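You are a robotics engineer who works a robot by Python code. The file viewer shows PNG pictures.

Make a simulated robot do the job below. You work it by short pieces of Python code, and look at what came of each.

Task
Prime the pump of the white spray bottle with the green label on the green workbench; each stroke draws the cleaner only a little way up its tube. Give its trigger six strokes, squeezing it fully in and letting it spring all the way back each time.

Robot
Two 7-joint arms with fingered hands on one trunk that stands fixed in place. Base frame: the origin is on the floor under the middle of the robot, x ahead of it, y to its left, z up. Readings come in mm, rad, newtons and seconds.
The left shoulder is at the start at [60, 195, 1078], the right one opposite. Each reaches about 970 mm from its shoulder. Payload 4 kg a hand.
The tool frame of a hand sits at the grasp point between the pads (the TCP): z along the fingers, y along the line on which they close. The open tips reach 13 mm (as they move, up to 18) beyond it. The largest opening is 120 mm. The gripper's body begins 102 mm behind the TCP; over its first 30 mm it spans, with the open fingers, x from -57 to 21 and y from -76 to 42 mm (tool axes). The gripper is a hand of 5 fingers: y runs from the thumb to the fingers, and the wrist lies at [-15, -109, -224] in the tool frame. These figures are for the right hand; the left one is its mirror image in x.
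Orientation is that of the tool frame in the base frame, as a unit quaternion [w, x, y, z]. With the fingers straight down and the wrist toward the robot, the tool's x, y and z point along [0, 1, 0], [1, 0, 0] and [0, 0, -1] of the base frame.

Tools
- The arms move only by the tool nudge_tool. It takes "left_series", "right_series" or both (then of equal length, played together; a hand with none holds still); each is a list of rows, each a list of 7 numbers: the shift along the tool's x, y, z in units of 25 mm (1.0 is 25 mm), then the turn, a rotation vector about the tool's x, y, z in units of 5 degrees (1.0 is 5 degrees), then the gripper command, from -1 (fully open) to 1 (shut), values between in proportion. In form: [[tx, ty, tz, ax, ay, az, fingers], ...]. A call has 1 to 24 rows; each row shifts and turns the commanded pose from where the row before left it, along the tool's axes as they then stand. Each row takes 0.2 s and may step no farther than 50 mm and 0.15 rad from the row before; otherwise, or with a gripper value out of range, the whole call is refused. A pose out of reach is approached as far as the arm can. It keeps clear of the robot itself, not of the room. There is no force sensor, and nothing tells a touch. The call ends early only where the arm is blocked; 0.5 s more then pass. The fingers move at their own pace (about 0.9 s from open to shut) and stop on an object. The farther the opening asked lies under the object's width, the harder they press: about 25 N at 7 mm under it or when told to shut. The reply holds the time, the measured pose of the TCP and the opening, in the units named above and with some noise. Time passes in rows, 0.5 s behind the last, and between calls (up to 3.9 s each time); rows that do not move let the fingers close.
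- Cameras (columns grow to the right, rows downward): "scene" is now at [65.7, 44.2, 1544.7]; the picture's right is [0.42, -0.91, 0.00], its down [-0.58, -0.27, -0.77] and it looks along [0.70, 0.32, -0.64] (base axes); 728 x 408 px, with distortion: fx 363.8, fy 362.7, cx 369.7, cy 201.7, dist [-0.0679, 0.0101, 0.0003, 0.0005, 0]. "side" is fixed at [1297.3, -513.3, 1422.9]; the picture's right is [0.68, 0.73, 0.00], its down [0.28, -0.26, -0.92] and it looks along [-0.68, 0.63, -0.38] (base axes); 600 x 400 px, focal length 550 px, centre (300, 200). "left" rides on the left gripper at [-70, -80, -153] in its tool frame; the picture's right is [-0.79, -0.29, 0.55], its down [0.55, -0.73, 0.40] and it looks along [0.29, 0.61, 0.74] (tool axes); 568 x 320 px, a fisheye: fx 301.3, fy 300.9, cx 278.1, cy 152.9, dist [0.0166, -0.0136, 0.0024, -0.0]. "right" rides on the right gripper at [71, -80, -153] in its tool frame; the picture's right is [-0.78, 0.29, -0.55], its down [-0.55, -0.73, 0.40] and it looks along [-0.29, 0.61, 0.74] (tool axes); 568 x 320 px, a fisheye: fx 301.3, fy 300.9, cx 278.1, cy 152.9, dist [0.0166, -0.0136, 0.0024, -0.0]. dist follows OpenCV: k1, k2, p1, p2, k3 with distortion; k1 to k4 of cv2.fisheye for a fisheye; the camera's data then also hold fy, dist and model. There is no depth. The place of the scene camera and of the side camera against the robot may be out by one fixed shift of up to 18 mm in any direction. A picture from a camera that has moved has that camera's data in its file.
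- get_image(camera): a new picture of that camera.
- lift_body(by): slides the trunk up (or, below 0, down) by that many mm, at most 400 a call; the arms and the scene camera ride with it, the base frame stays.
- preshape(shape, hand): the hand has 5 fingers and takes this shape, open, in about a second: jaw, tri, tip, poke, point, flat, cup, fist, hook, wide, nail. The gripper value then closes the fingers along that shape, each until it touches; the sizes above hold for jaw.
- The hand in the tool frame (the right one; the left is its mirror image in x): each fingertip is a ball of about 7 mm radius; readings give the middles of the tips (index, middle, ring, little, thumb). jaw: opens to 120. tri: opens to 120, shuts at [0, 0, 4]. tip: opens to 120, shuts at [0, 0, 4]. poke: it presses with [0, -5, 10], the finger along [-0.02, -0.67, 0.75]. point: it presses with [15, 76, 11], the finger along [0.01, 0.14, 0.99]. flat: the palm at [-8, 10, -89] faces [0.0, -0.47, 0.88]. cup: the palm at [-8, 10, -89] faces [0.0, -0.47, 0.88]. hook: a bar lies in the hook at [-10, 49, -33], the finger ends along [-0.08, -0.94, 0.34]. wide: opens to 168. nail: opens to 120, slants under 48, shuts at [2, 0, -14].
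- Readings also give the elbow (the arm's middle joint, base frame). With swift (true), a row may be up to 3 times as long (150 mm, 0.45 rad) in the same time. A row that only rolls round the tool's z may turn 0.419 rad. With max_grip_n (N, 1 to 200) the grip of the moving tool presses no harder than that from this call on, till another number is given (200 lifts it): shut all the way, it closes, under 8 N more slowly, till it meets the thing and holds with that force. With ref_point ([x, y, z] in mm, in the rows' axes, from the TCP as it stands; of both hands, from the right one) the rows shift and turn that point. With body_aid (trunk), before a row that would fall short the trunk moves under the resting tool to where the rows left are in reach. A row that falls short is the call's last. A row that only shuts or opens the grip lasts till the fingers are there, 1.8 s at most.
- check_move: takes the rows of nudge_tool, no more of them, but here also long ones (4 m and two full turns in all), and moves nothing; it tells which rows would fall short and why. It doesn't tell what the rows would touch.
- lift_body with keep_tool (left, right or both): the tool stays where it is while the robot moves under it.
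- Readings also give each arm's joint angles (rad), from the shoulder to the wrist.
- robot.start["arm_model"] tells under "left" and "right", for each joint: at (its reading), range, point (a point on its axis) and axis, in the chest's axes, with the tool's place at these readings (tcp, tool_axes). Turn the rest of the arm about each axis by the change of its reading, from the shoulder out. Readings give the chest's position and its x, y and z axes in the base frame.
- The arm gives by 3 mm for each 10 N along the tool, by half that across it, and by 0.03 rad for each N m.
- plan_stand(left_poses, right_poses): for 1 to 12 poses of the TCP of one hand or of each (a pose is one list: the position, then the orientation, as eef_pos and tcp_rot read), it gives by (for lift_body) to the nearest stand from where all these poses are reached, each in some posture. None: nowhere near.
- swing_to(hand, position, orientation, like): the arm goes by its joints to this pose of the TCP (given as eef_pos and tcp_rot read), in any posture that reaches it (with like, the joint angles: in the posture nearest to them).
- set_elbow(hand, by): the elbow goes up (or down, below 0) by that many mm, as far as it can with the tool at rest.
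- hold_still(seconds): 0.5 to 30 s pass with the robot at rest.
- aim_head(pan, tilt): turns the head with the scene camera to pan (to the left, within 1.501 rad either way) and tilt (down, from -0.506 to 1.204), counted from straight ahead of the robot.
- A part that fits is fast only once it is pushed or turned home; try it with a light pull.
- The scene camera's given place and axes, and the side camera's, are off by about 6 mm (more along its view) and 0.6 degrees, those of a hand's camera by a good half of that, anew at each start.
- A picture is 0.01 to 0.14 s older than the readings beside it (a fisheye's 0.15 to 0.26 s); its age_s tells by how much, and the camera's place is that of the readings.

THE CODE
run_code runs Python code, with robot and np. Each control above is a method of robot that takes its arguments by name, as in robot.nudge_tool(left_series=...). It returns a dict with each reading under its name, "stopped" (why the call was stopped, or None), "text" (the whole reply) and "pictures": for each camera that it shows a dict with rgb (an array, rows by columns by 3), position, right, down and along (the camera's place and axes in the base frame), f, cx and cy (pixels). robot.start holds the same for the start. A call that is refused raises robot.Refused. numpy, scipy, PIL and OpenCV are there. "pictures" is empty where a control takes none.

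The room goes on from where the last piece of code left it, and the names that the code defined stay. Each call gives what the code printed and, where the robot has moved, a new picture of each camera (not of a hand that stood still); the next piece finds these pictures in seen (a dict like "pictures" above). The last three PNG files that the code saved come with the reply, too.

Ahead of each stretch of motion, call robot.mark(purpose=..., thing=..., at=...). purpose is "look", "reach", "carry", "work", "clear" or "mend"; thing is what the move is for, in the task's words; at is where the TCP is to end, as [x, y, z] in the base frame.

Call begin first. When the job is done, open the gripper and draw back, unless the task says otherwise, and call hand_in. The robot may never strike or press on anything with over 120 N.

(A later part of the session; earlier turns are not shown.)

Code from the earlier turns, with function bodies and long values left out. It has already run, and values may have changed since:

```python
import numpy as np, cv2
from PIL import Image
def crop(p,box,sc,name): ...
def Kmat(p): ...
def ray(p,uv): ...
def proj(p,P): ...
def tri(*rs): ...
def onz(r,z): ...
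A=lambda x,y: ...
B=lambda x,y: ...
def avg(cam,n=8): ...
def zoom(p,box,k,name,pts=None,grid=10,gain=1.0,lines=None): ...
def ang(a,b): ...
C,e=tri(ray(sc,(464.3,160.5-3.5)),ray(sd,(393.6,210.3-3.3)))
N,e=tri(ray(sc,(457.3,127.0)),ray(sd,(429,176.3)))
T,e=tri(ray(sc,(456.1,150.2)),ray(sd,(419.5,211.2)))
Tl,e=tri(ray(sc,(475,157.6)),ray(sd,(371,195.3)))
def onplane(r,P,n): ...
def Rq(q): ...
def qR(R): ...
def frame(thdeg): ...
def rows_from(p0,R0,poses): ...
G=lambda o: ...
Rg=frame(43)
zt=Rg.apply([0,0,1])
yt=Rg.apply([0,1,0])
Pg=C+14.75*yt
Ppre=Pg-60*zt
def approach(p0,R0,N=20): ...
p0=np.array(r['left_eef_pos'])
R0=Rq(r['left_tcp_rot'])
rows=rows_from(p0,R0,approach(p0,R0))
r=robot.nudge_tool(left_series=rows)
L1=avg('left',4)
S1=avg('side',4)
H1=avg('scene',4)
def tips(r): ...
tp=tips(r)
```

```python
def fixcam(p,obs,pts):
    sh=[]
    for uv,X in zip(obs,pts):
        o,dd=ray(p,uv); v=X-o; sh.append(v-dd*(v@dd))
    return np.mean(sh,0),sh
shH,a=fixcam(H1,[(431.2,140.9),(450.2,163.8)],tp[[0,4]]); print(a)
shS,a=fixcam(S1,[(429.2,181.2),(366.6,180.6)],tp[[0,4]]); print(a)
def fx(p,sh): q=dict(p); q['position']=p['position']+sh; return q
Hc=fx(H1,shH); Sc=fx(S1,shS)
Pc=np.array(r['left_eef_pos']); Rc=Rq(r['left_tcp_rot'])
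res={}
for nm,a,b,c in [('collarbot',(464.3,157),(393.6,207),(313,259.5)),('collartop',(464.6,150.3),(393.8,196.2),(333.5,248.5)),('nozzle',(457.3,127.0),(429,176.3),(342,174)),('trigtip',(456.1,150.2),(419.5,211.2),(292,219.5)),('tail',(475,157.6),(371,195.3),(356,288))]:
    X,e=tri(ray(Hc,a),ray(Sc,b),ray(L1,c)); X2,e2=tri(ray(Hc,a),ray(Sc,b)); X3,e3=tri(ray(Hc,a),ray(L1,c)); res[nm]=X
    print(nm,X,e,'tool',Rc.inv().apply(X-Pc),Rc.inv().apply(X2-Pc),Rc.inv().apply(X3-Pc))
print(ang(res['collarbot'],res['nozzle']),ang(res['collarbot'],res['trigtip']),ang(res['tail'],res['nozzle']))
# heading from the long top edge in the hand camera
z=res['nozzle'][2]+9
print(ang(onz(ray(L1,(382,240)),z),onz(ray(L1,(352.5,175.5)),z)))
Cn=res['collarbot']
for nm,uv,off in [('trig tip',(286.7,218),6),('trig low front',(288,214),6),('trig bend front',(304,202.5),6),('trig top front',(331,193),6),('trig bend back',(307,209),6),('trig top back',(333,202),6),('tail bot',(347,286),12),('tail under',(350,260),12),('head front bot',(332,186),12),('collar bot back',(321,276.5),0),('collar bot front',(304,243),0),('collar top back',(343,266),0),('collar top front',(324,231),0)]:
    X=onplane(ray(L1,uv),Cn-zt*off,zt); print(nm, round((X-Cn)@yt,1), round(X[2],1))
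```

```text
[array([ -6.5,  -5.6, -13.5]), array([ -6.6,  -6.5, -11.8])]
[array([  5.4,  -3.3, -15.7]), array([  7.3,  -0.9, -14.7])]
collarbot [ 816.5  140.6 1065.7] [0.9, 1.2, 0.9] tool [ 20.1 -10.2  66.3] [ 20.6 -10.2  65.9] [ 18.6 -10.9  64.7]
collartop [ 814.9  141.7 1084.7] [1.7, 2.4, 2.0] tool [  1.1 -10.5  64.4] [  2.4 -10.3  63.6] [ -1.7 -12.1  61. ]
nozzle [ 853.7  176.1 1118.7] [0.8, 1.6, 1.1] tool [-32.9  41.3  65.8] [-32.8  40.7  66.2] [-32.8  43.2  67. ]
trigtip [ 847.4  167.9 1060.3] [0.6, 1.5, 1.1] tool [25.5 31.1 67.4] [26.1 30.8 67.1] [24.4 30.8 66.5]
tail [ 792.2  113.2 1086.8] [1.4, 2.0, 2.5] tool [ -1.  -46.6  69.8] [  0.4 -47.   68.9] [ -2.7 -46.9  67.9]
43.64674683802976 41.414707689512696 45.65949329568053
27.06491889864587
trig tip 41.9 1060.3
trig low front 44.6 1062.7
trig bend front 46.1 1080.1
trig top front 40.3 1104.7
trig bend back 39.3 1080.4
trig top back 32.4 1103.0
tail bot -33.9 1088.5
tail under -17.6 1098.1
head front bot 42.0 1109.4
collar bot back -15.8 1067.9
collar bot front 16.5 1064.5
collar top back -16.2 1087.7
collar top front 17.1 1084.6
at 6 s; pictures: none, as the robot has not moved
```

```python
Pg2=Pc+Rc.apply([15.7,4.3,63.3]); print(Pg2)
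robot.mark(purpose="reach",thing="trigger of the white spray bottle",at=[float(v) for v in Pg2])
fz=np.array([0,.07,.22,.42,.63,.82,.95,1]); fxy=np.array([0,.15,.45,.78,.96,1,1,1]); op=[86,86,86,86,82,78,73,69]
rows=[[15.7*(fxy[i]-fxy[i-1])/25,4.3*(fxy[i]-fxy[i-1])/25,63.3*(fz[i]-fz[i-1])/25,0,0,0,G(op[i])] for i in range(1,8)]
r=robot.nudge_tool(left_series=[[float(v) for v in w] for w in rows])
def brief(r): print('t',r['t'],'pos',r['left_eef_pos'],'rot',r['left_tcp_rot'],'open',r['left_opening'],'idx',r['left_fingertips'][0],'th',r['left_fingertips'][4],r['stopped'])
brief(r); r2=r
L2=avg('left',4); S2=avg('side',4); H2=avg('scene',4)
pts=np.vstack([tips(r)[[0,4]],res['trigtip'],res['collarbot'],res['nozzle']])
zoom(L2,(220,90,440,320),5,'a.png',pts=pts,grid=10,gain=1.4)
zoom(fx(S2,shS),(355,160,445,230),12,'b.png',pts=pts)
zoom(fx(H2,shH),(420,118,500,178),13,'c.png',pts=pts,gain=1.3)
```

```text
[ 825.   152.6 1070.1]
t 8.0 pos [826.8, 153.2, 1070.9] rot [0.649, 0.282, 0.648, -0.282] open 70.1 idx [-0.4, 42.4, 4.5] th [0.0, -43.0, 4.1] None
at 8 s; pictures: scene, left, side, a.png, b.png, c.png
```

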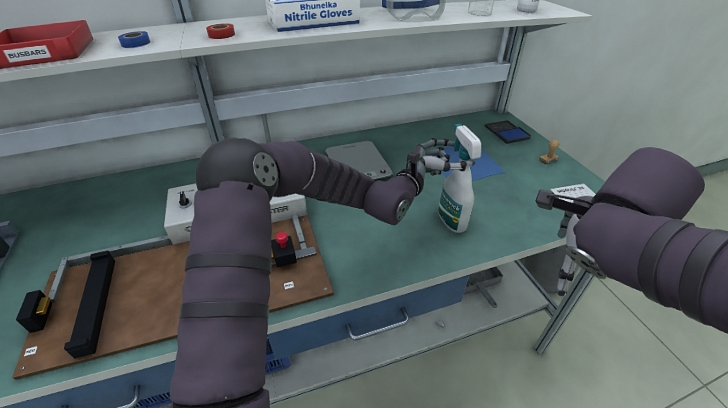

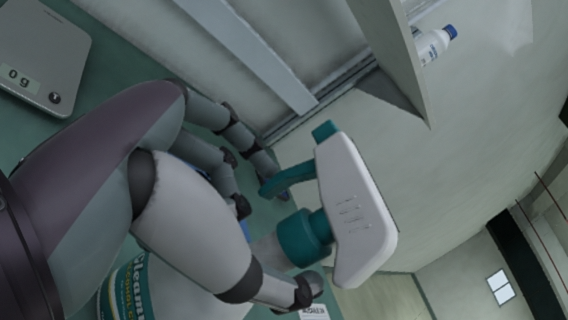

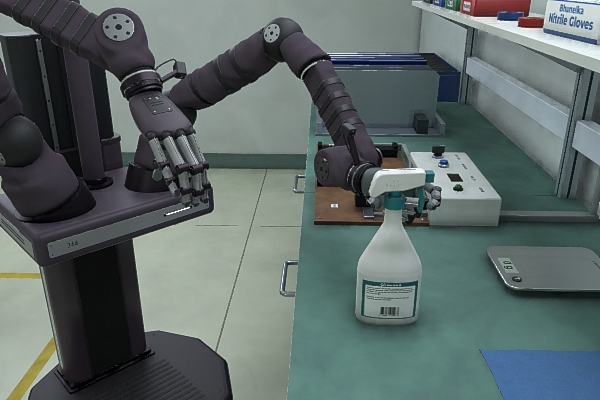

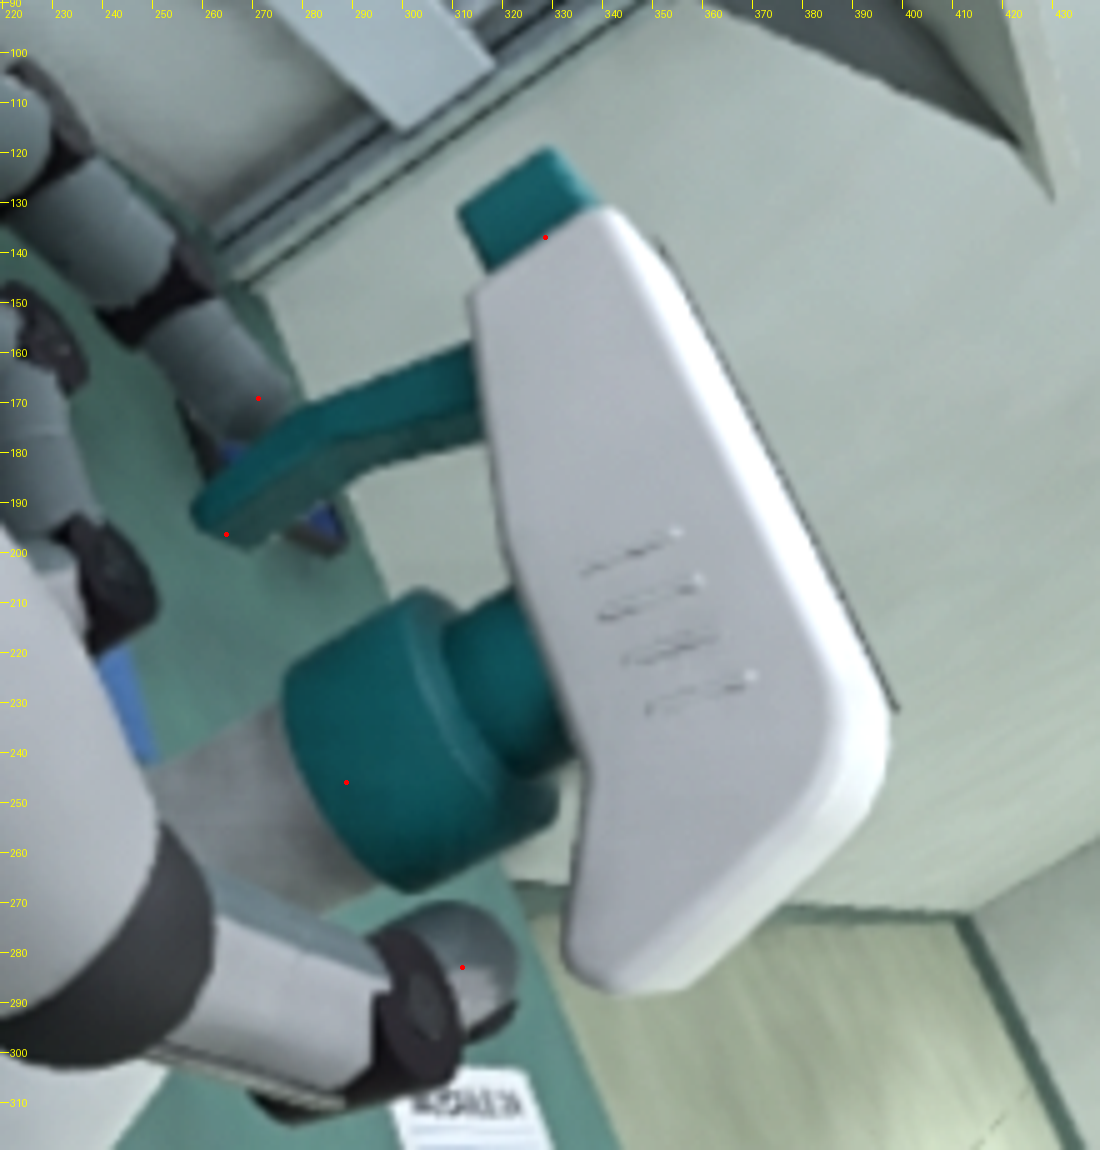

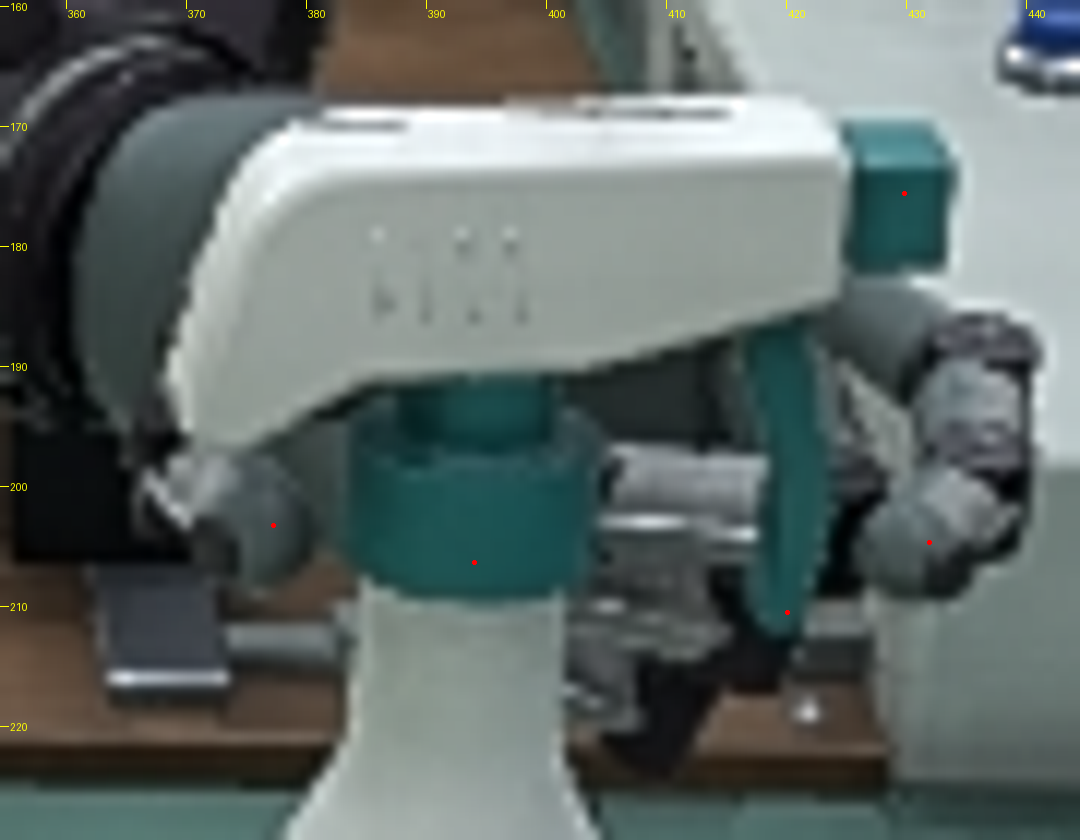

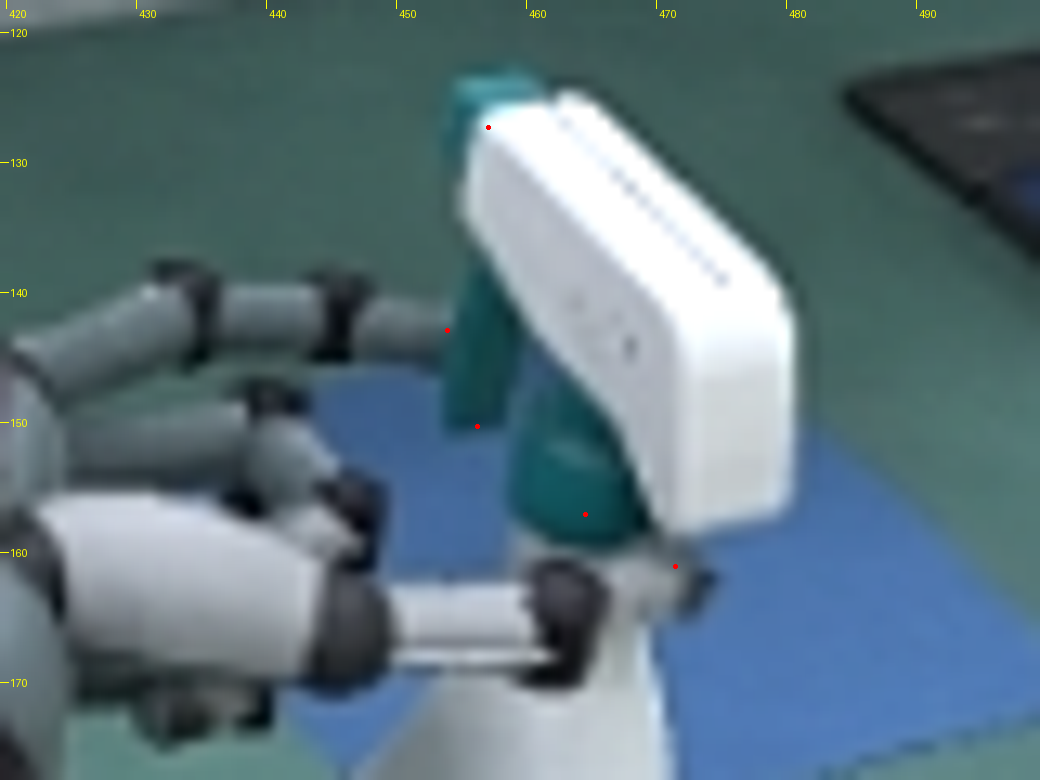

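```python
def row(dy,o,dx=0,dz=0): return [dx/25,dy/25,dz/25,0.,0.,0.,float(G(o))]
def look(tag=''):
    global Lk,Sk
    Lk=avg('left',2); Sk=avg('side',3)
    zoom(Lk,(220,90,440,320),4,'a.png',grid=10,gain=1.4)
    zoom(Sk,(345,155,455,335),6,'b.png')
robot.mark(purpose="work",thing="trigger of the white spray bottle, stroke 1 of 6",at=[float(v) for v in np.array(r['left_eef_pos'])-9*yt])
r=robot.nudge_tool(left_series=[row(0,65),row(0,61),row(-1.5,56.5),row(-1.8,52),row(-1.8,47.5)]); brief(r); look()
```

```text
t 10.2 pos [821.4, 150.8, 1071.7] rot [0.65, 0.281, 0.648, -0.281] open 51.0 idx [-0.1, 34.2, 5.3] th [0.5, -35.3, 4.0] None
at 11 s; pictures: scene, left, side, a.png, b.png
```

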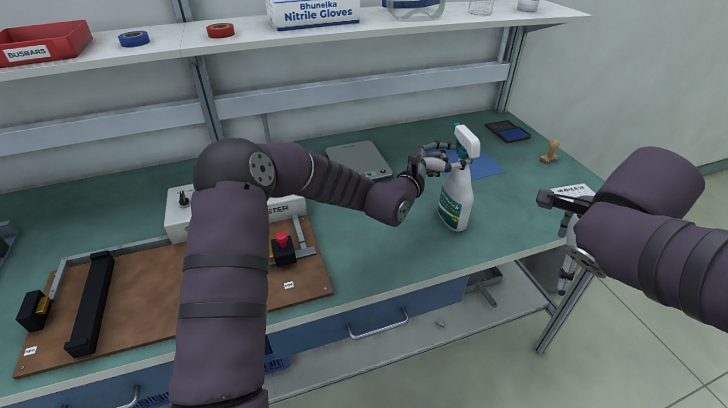

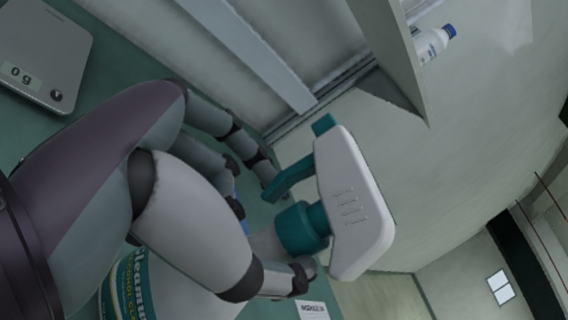

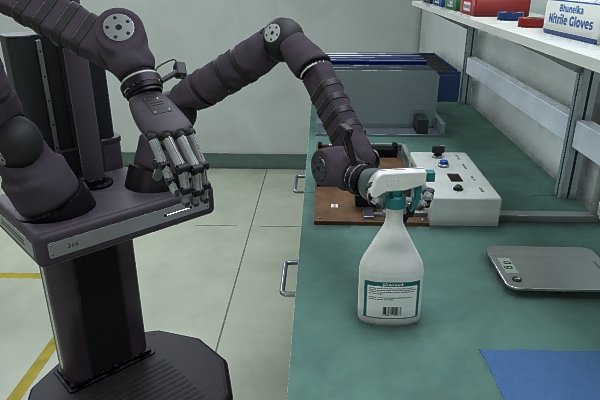

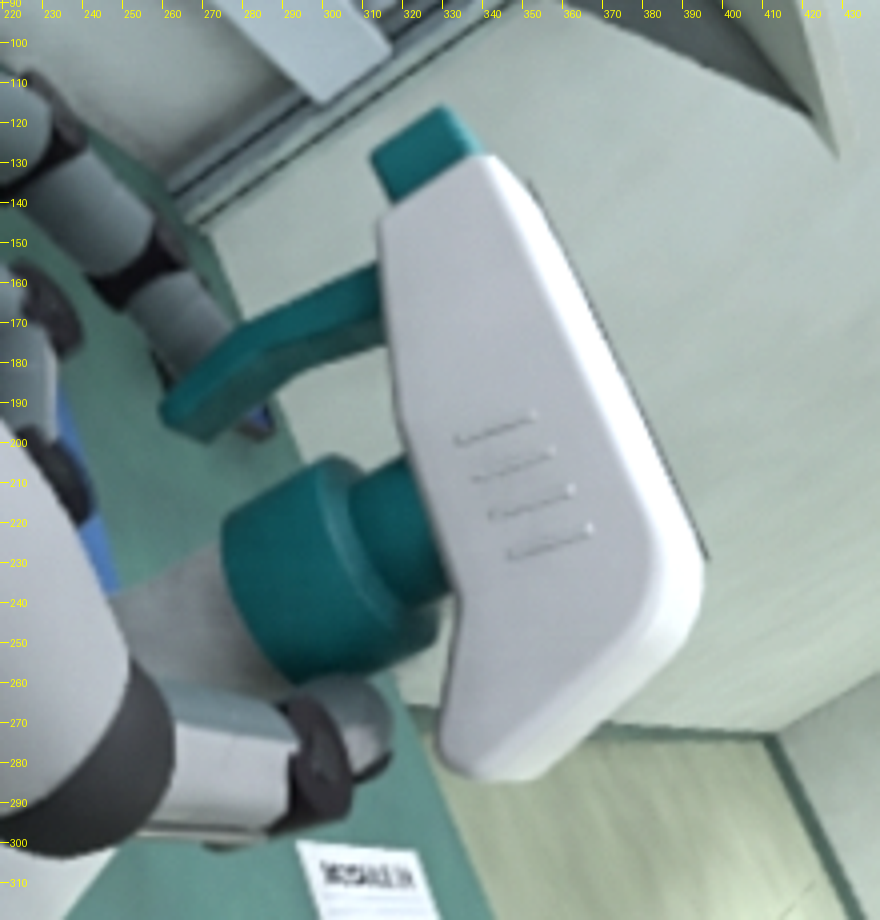

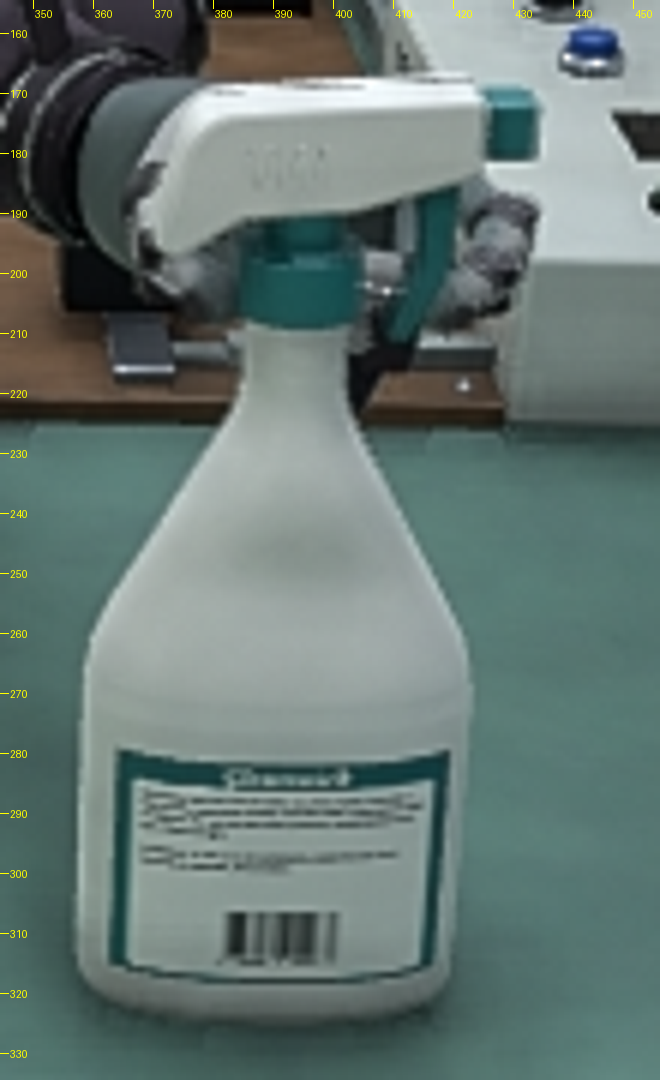

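```python
q=robot.get_image(camera='left'); print(q['text'][:700]); print(q['pictures']['left']['age_s'])
look()
zoom(Sk,(355,160,445,230),12,'c.png')
```

```text
taken
0.164
at 11 s; pictures: a.png, b.png, c.png
```

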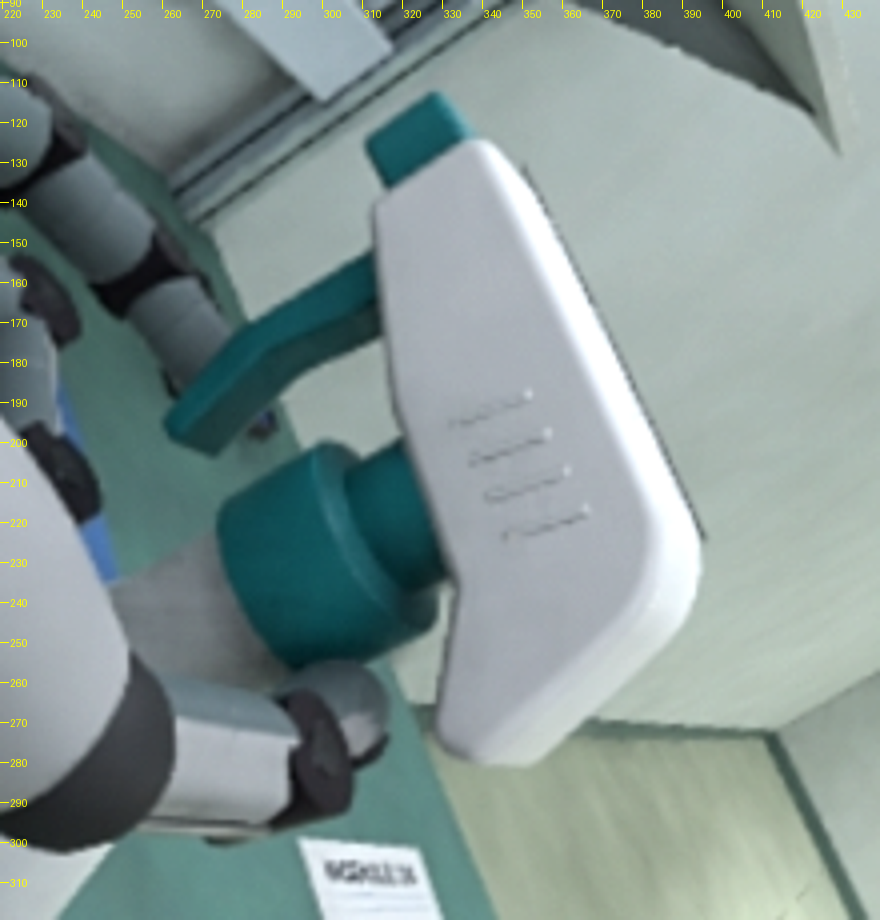

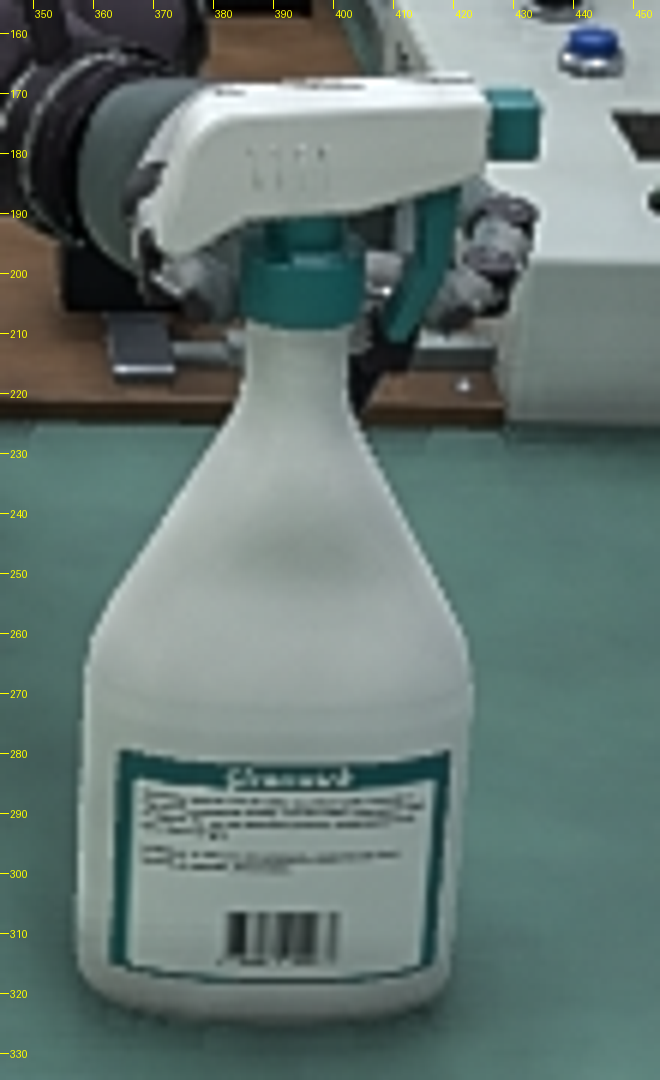

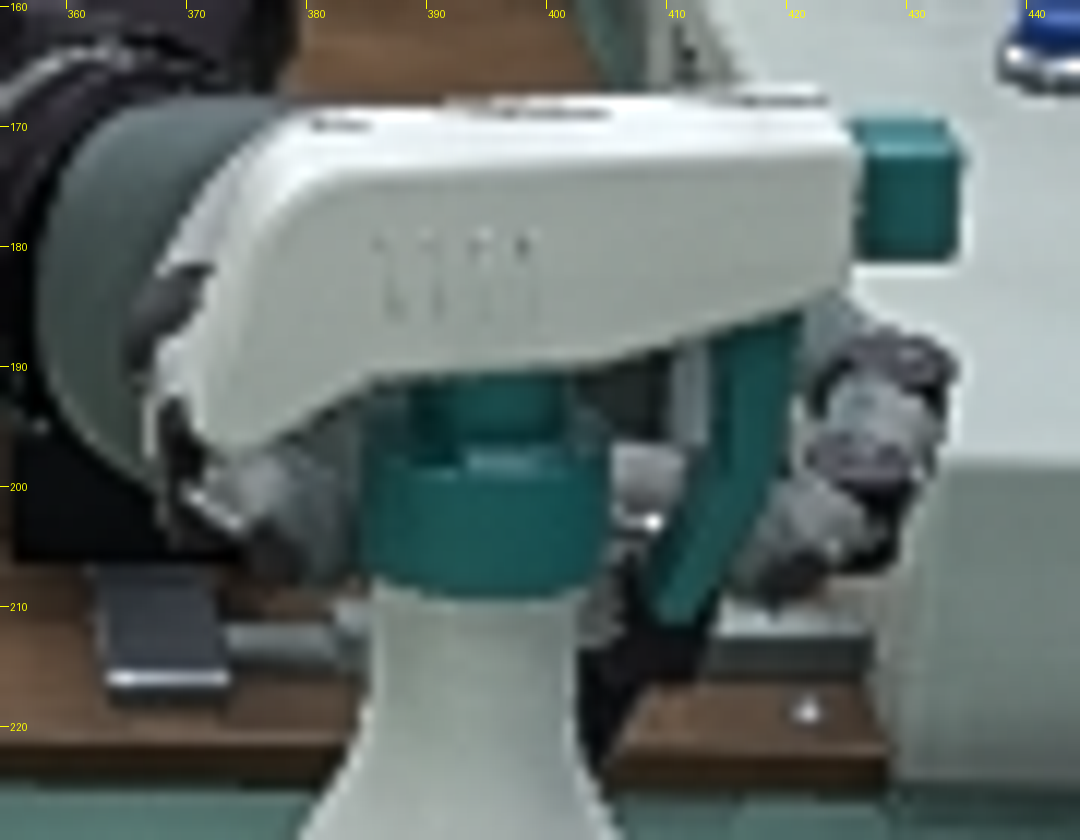

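```python
r=robot.nudge_tool(left_series=[row(-2,42.5),row(-1,38),row(0,34),row(0,34),row(0,34)]); brief(r)
```

```text
t 13.1 pos [819.3, 147.4, 1070.5] rot [0.649, 0.281, 0.648, -0.283] open 39.2 idx [1.6, 27.2, 4.1] th [1.0, -29.2, 3.8] None
at 13 s; pictures: scene, left, side
```

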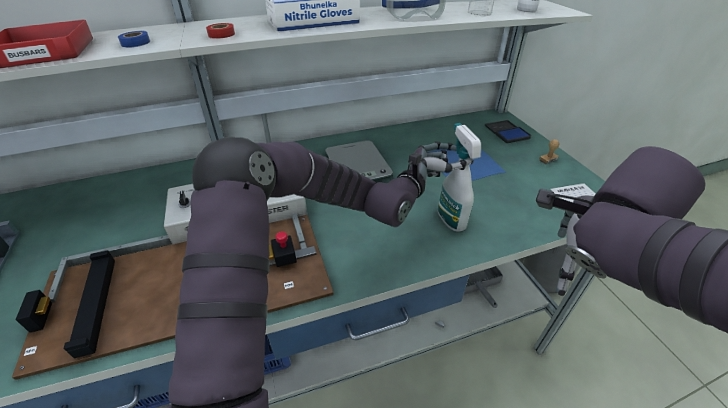

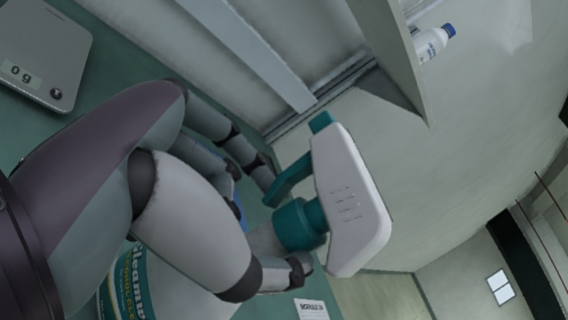

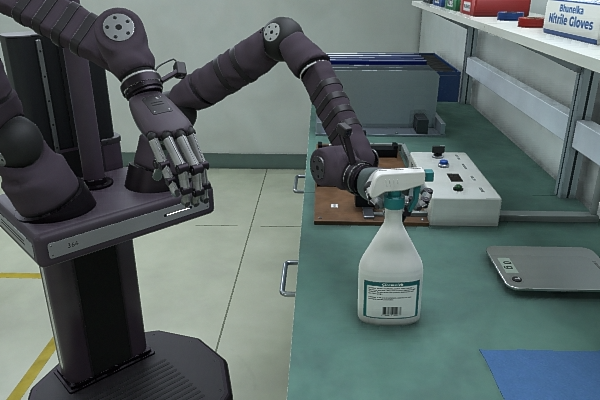

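```python
look(); Lfull1=Lk; Sfull1=Sk
zoom(Sk,(355,160,445,230),12,'c.png')
```

```text
at 13 s; pictures: a.png, b.png, c.png
```

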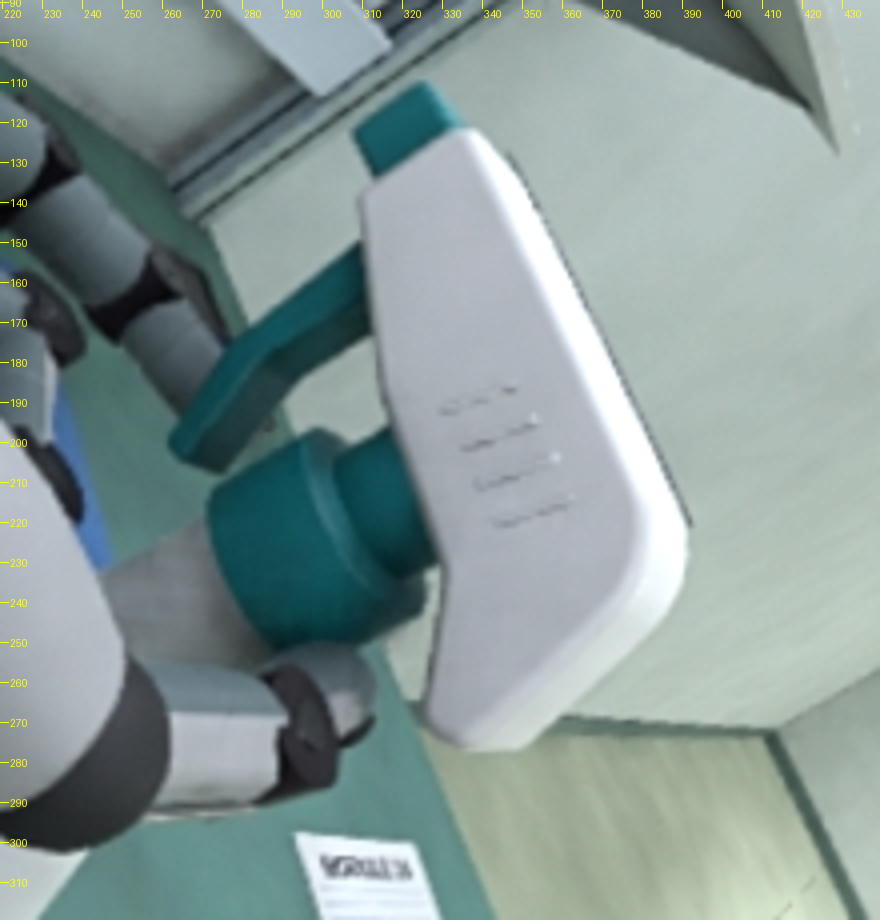

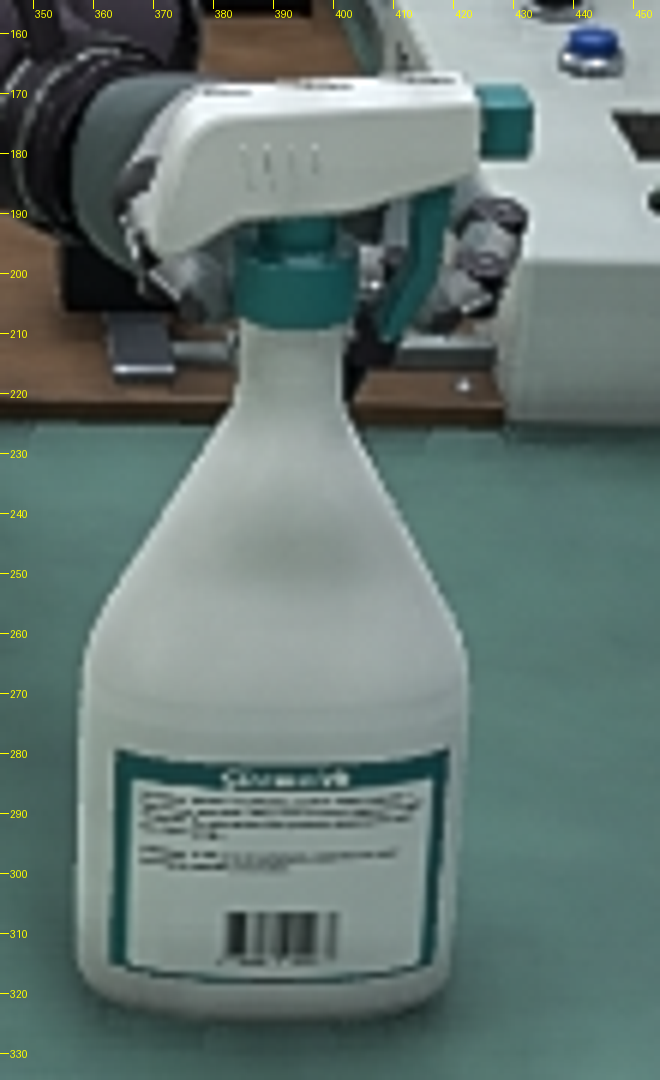

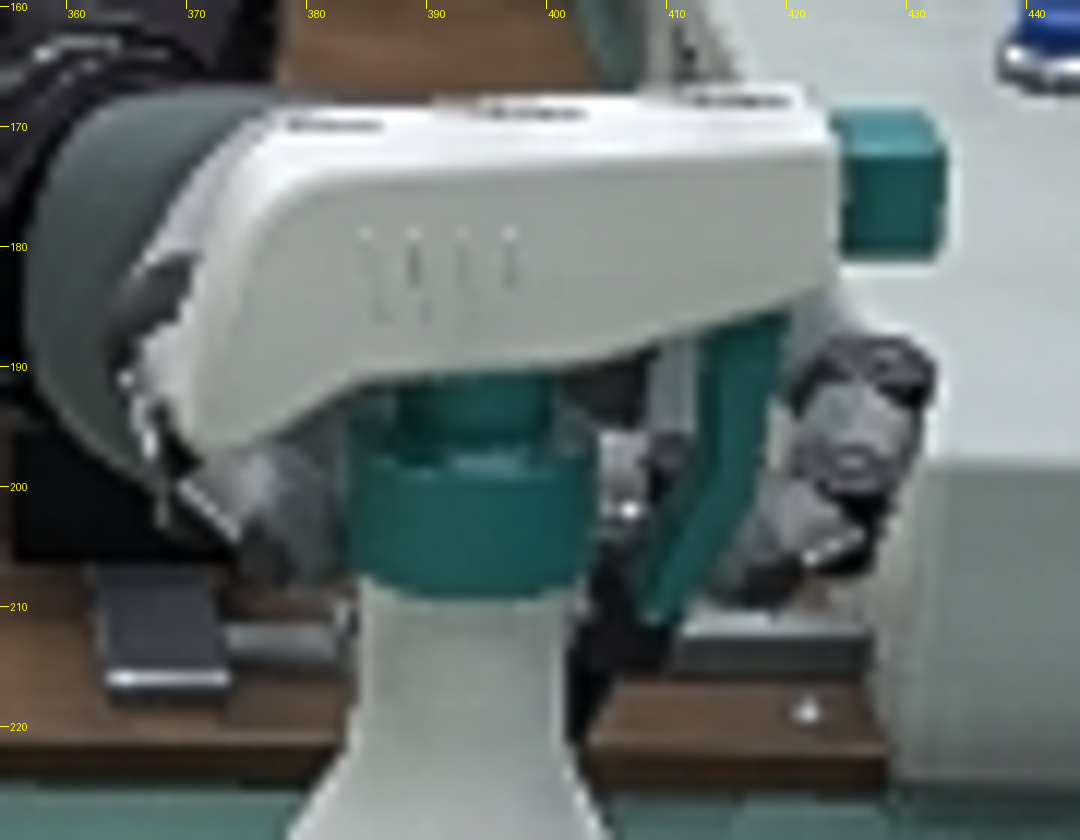

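```python
r=robot.nudge_tool(left_series=[row(0,29),row(0,29),row(0,29)]); brief(r)
```

```text
t 13.9 pos [819.2, 147.3, 1069.2] rot [0.647, 0.28, 0.649, -0.286] open 39.7 idx [-1.0, 27.3, 4.2] th [0.7, -29.3, 3.8] None
at 14 s; pictures: scene, side
```

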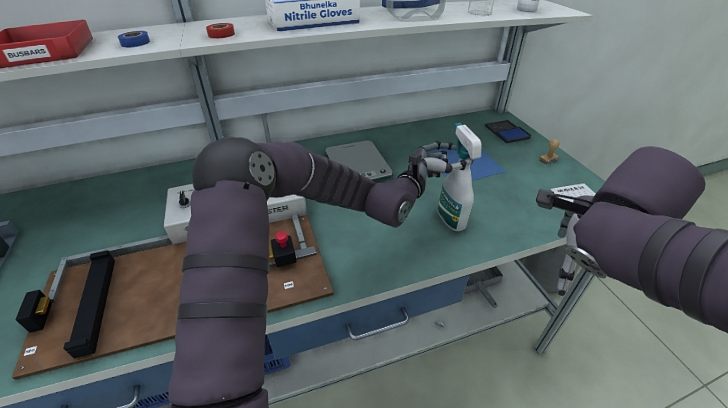

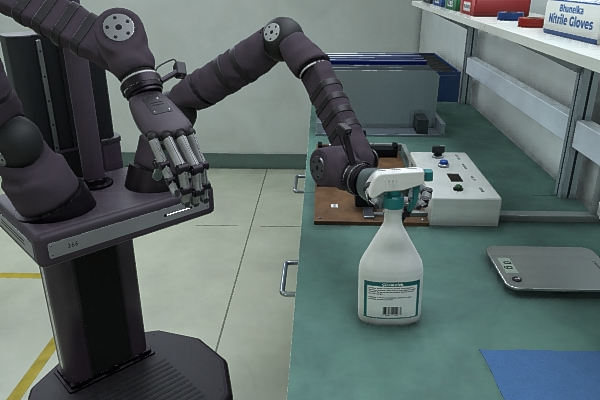

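```python
look(); Lfull2=Lk; Sfull2=Sk
zoom(Sk,(355,160,445,230),12,'c.png')
def side_by(ps,box,k,name,gain=1.0):
    ims=[]
    for p in ps:
        zoom(p,box,k,'/tmp/_t.png',gain=gain); ims.append(np.array(Image.open('/tmp/_t.png')))
    Image.fromarray(np.hstack(ims)).save(name)
side_by([L2,Lfull1,Lfull2],(250,140,325,240),7,'b.png',1.5)
```

```text
at 14 s; pictures: c.png, _t.png, b.png
```

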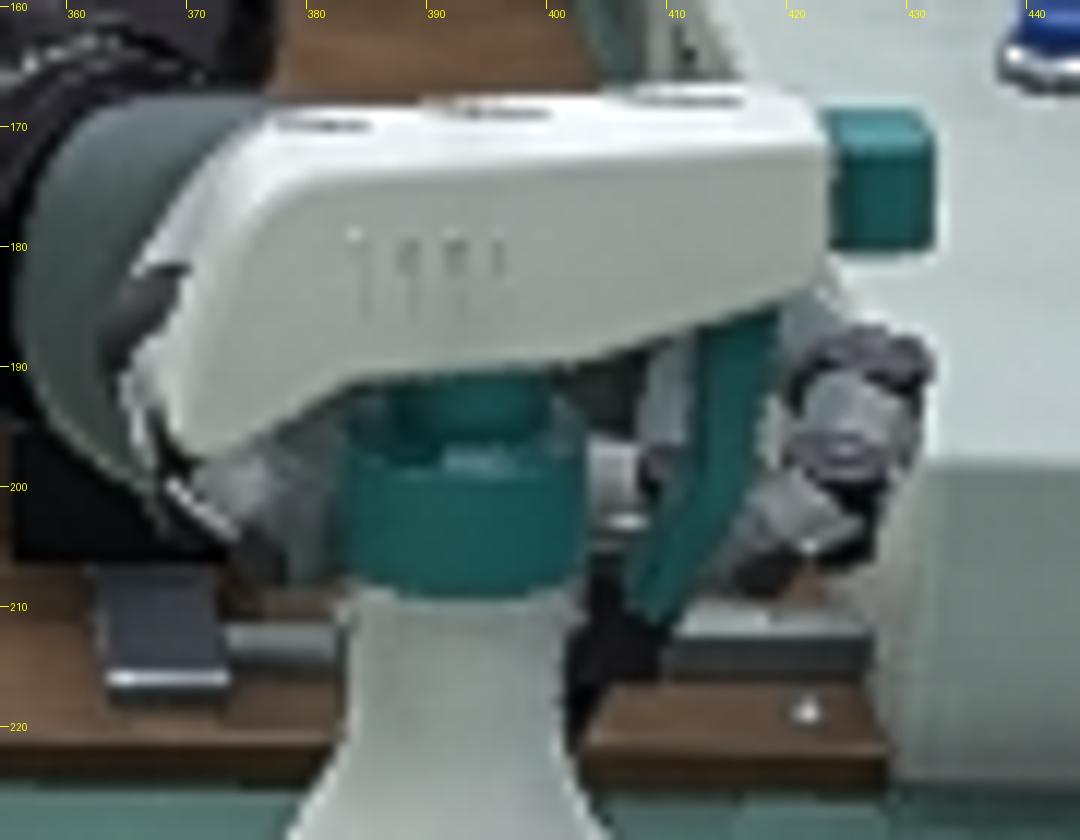

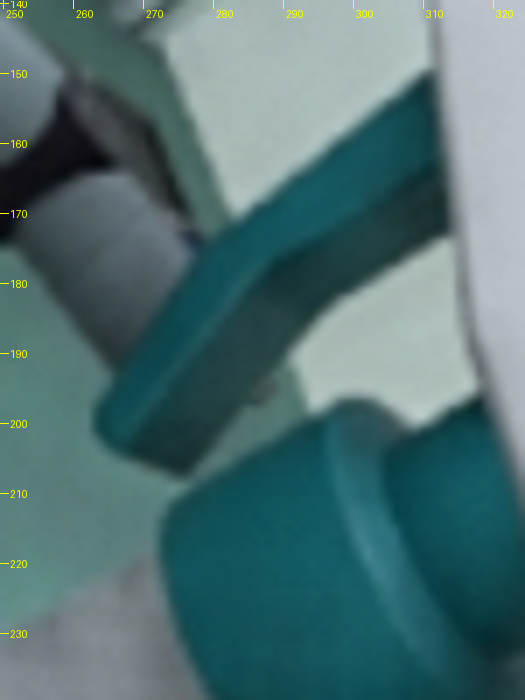

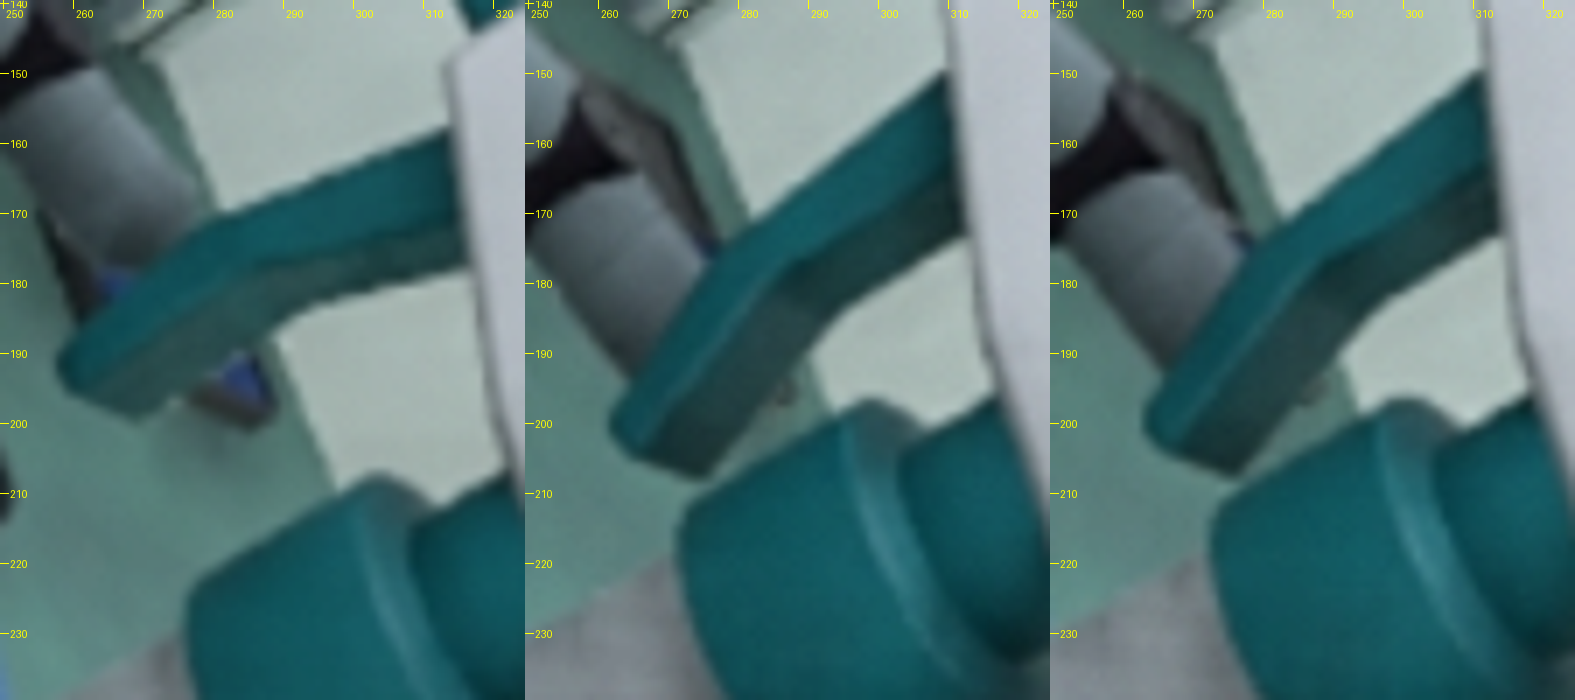

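```python
Hk=avg('scene',4); tp=tips(r)
circ=lambda c,rad,a,b:[c+rad*(np.cos(t)*a+np.sin(t)*b) for t in np.linspace(0,2*np.pi,25)]
zoom(fx(Sk,shS),(355,160,445,230),12,'a.png',pts=tp[[0,4]],lines=[circ(tp[0],7,Sk['right'],Sk['down']),circ(tp[4],8,Sk['right'],Sk['down'])],gain=1.3)
zoom(fx(Hk,shH),(420,118,500,178),13,'b.png',pts=tp[[0,4]],gain=1.4)
for P,a,b in [(L2,(313,158),(281,170.5)),(Lfull2,(310.5,150),(281,172.5))]:
    X=[onplane(ray(P,uv),Cn-zt*6,zt) for uv in (a,b)]; v=X[1]-X[0]; print(np.degrees(np.arctan2(v@yt,-v[2])))
```

```text
14.195013523017368
-4.495049270337034
at 14 s; pictures: a.png, b.png
```

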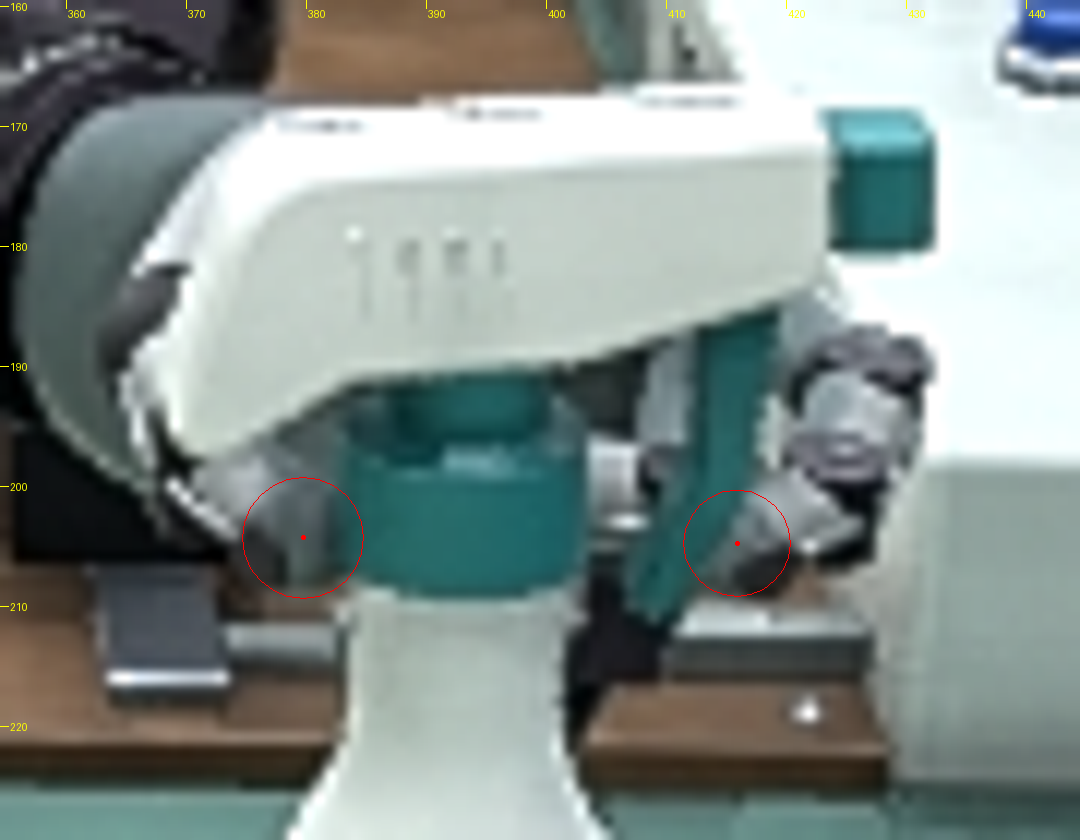

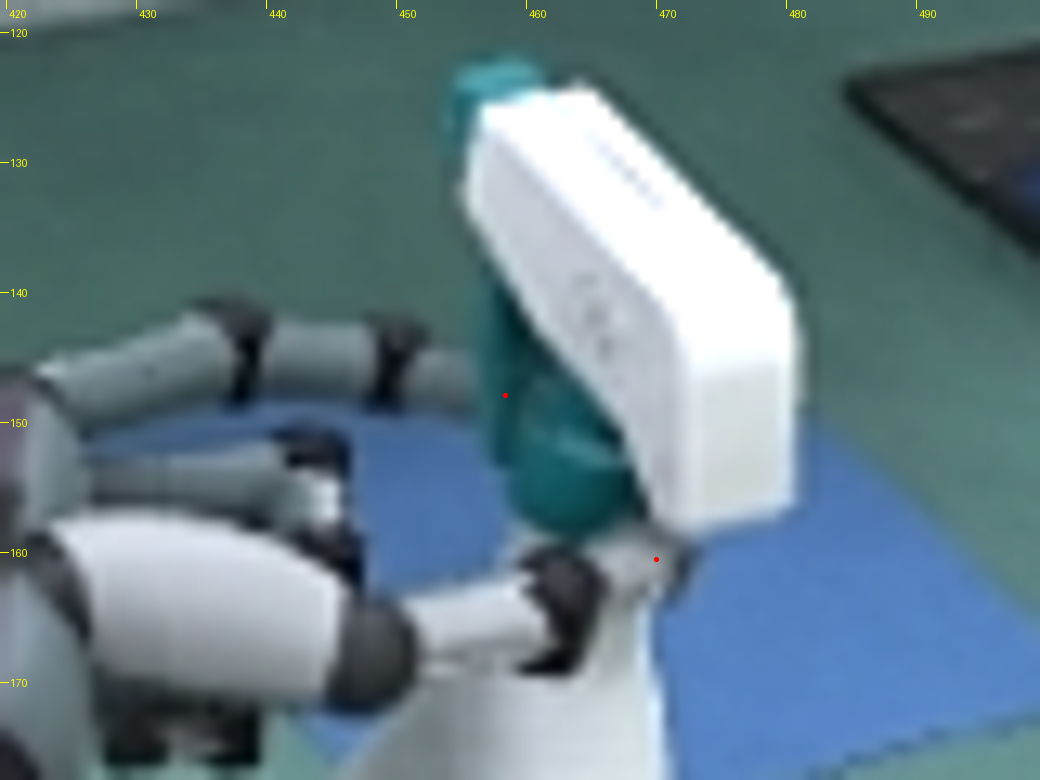

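```python
r=robot.nudge_tool(left_series=[row(1.5,48),row(2.7,56),row(2.7,63),row(2.0,70),row(0,70)]); brief(r)
```

```text
t 16.1 pos [825.9, 153.7, 1071.8] rot [0.65, 0.282, 0.647, -0.282] open 72.0 idx [0.1, 43.3, 4.4] th [0.2, -42.6, 4.5] None
at 16 s; pictures: scene, left, side
```

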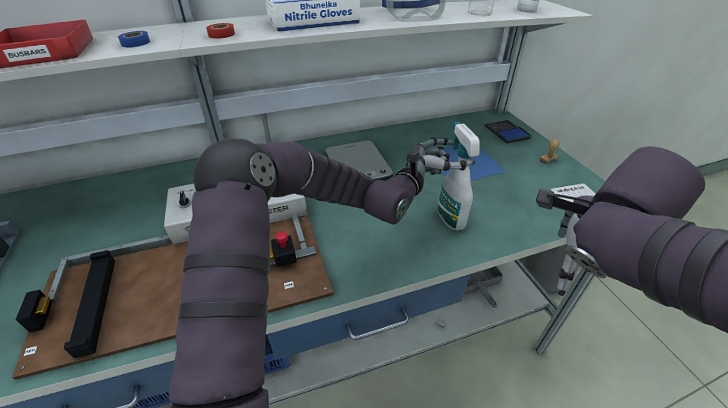

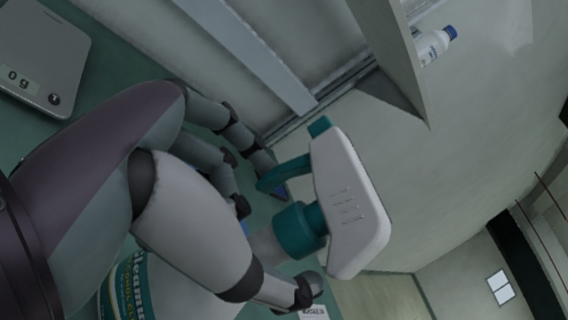

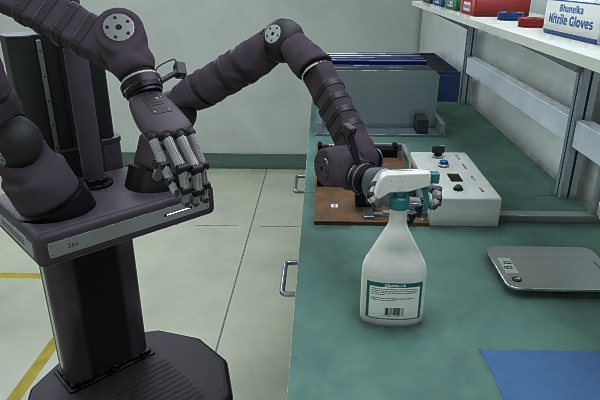

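```python
def side_by(ps,box,k,name,gain=1.0):
    ims=[]
    for p in ps:
        rgb=np.clip(p['rgb'].astype(float)*gain,0,255).astype(np.uint8)
        im=Image.fromarray(rgb).crop(box); ims.append(np.array(im.resize((im.width*k,im.height*k),Image.BICUBIC)))
    Image.fromarray(np.hstack(ims)).save(name)
def check(refL,refS):
    global Lk,Sk
    Sk=avg('side',3); Lk=avg('left',2)
    side_by([refL,Lk],(240,110,400,310),5,'a.png',1.4)
    side_by([refS,Sk],(350,160,445,330),6,'b.png',1.1)
check(L2,S2); Lrest1=Lk; Srest1=Sk
```

```text
at 16 s; pictures: a.png, b.png
```

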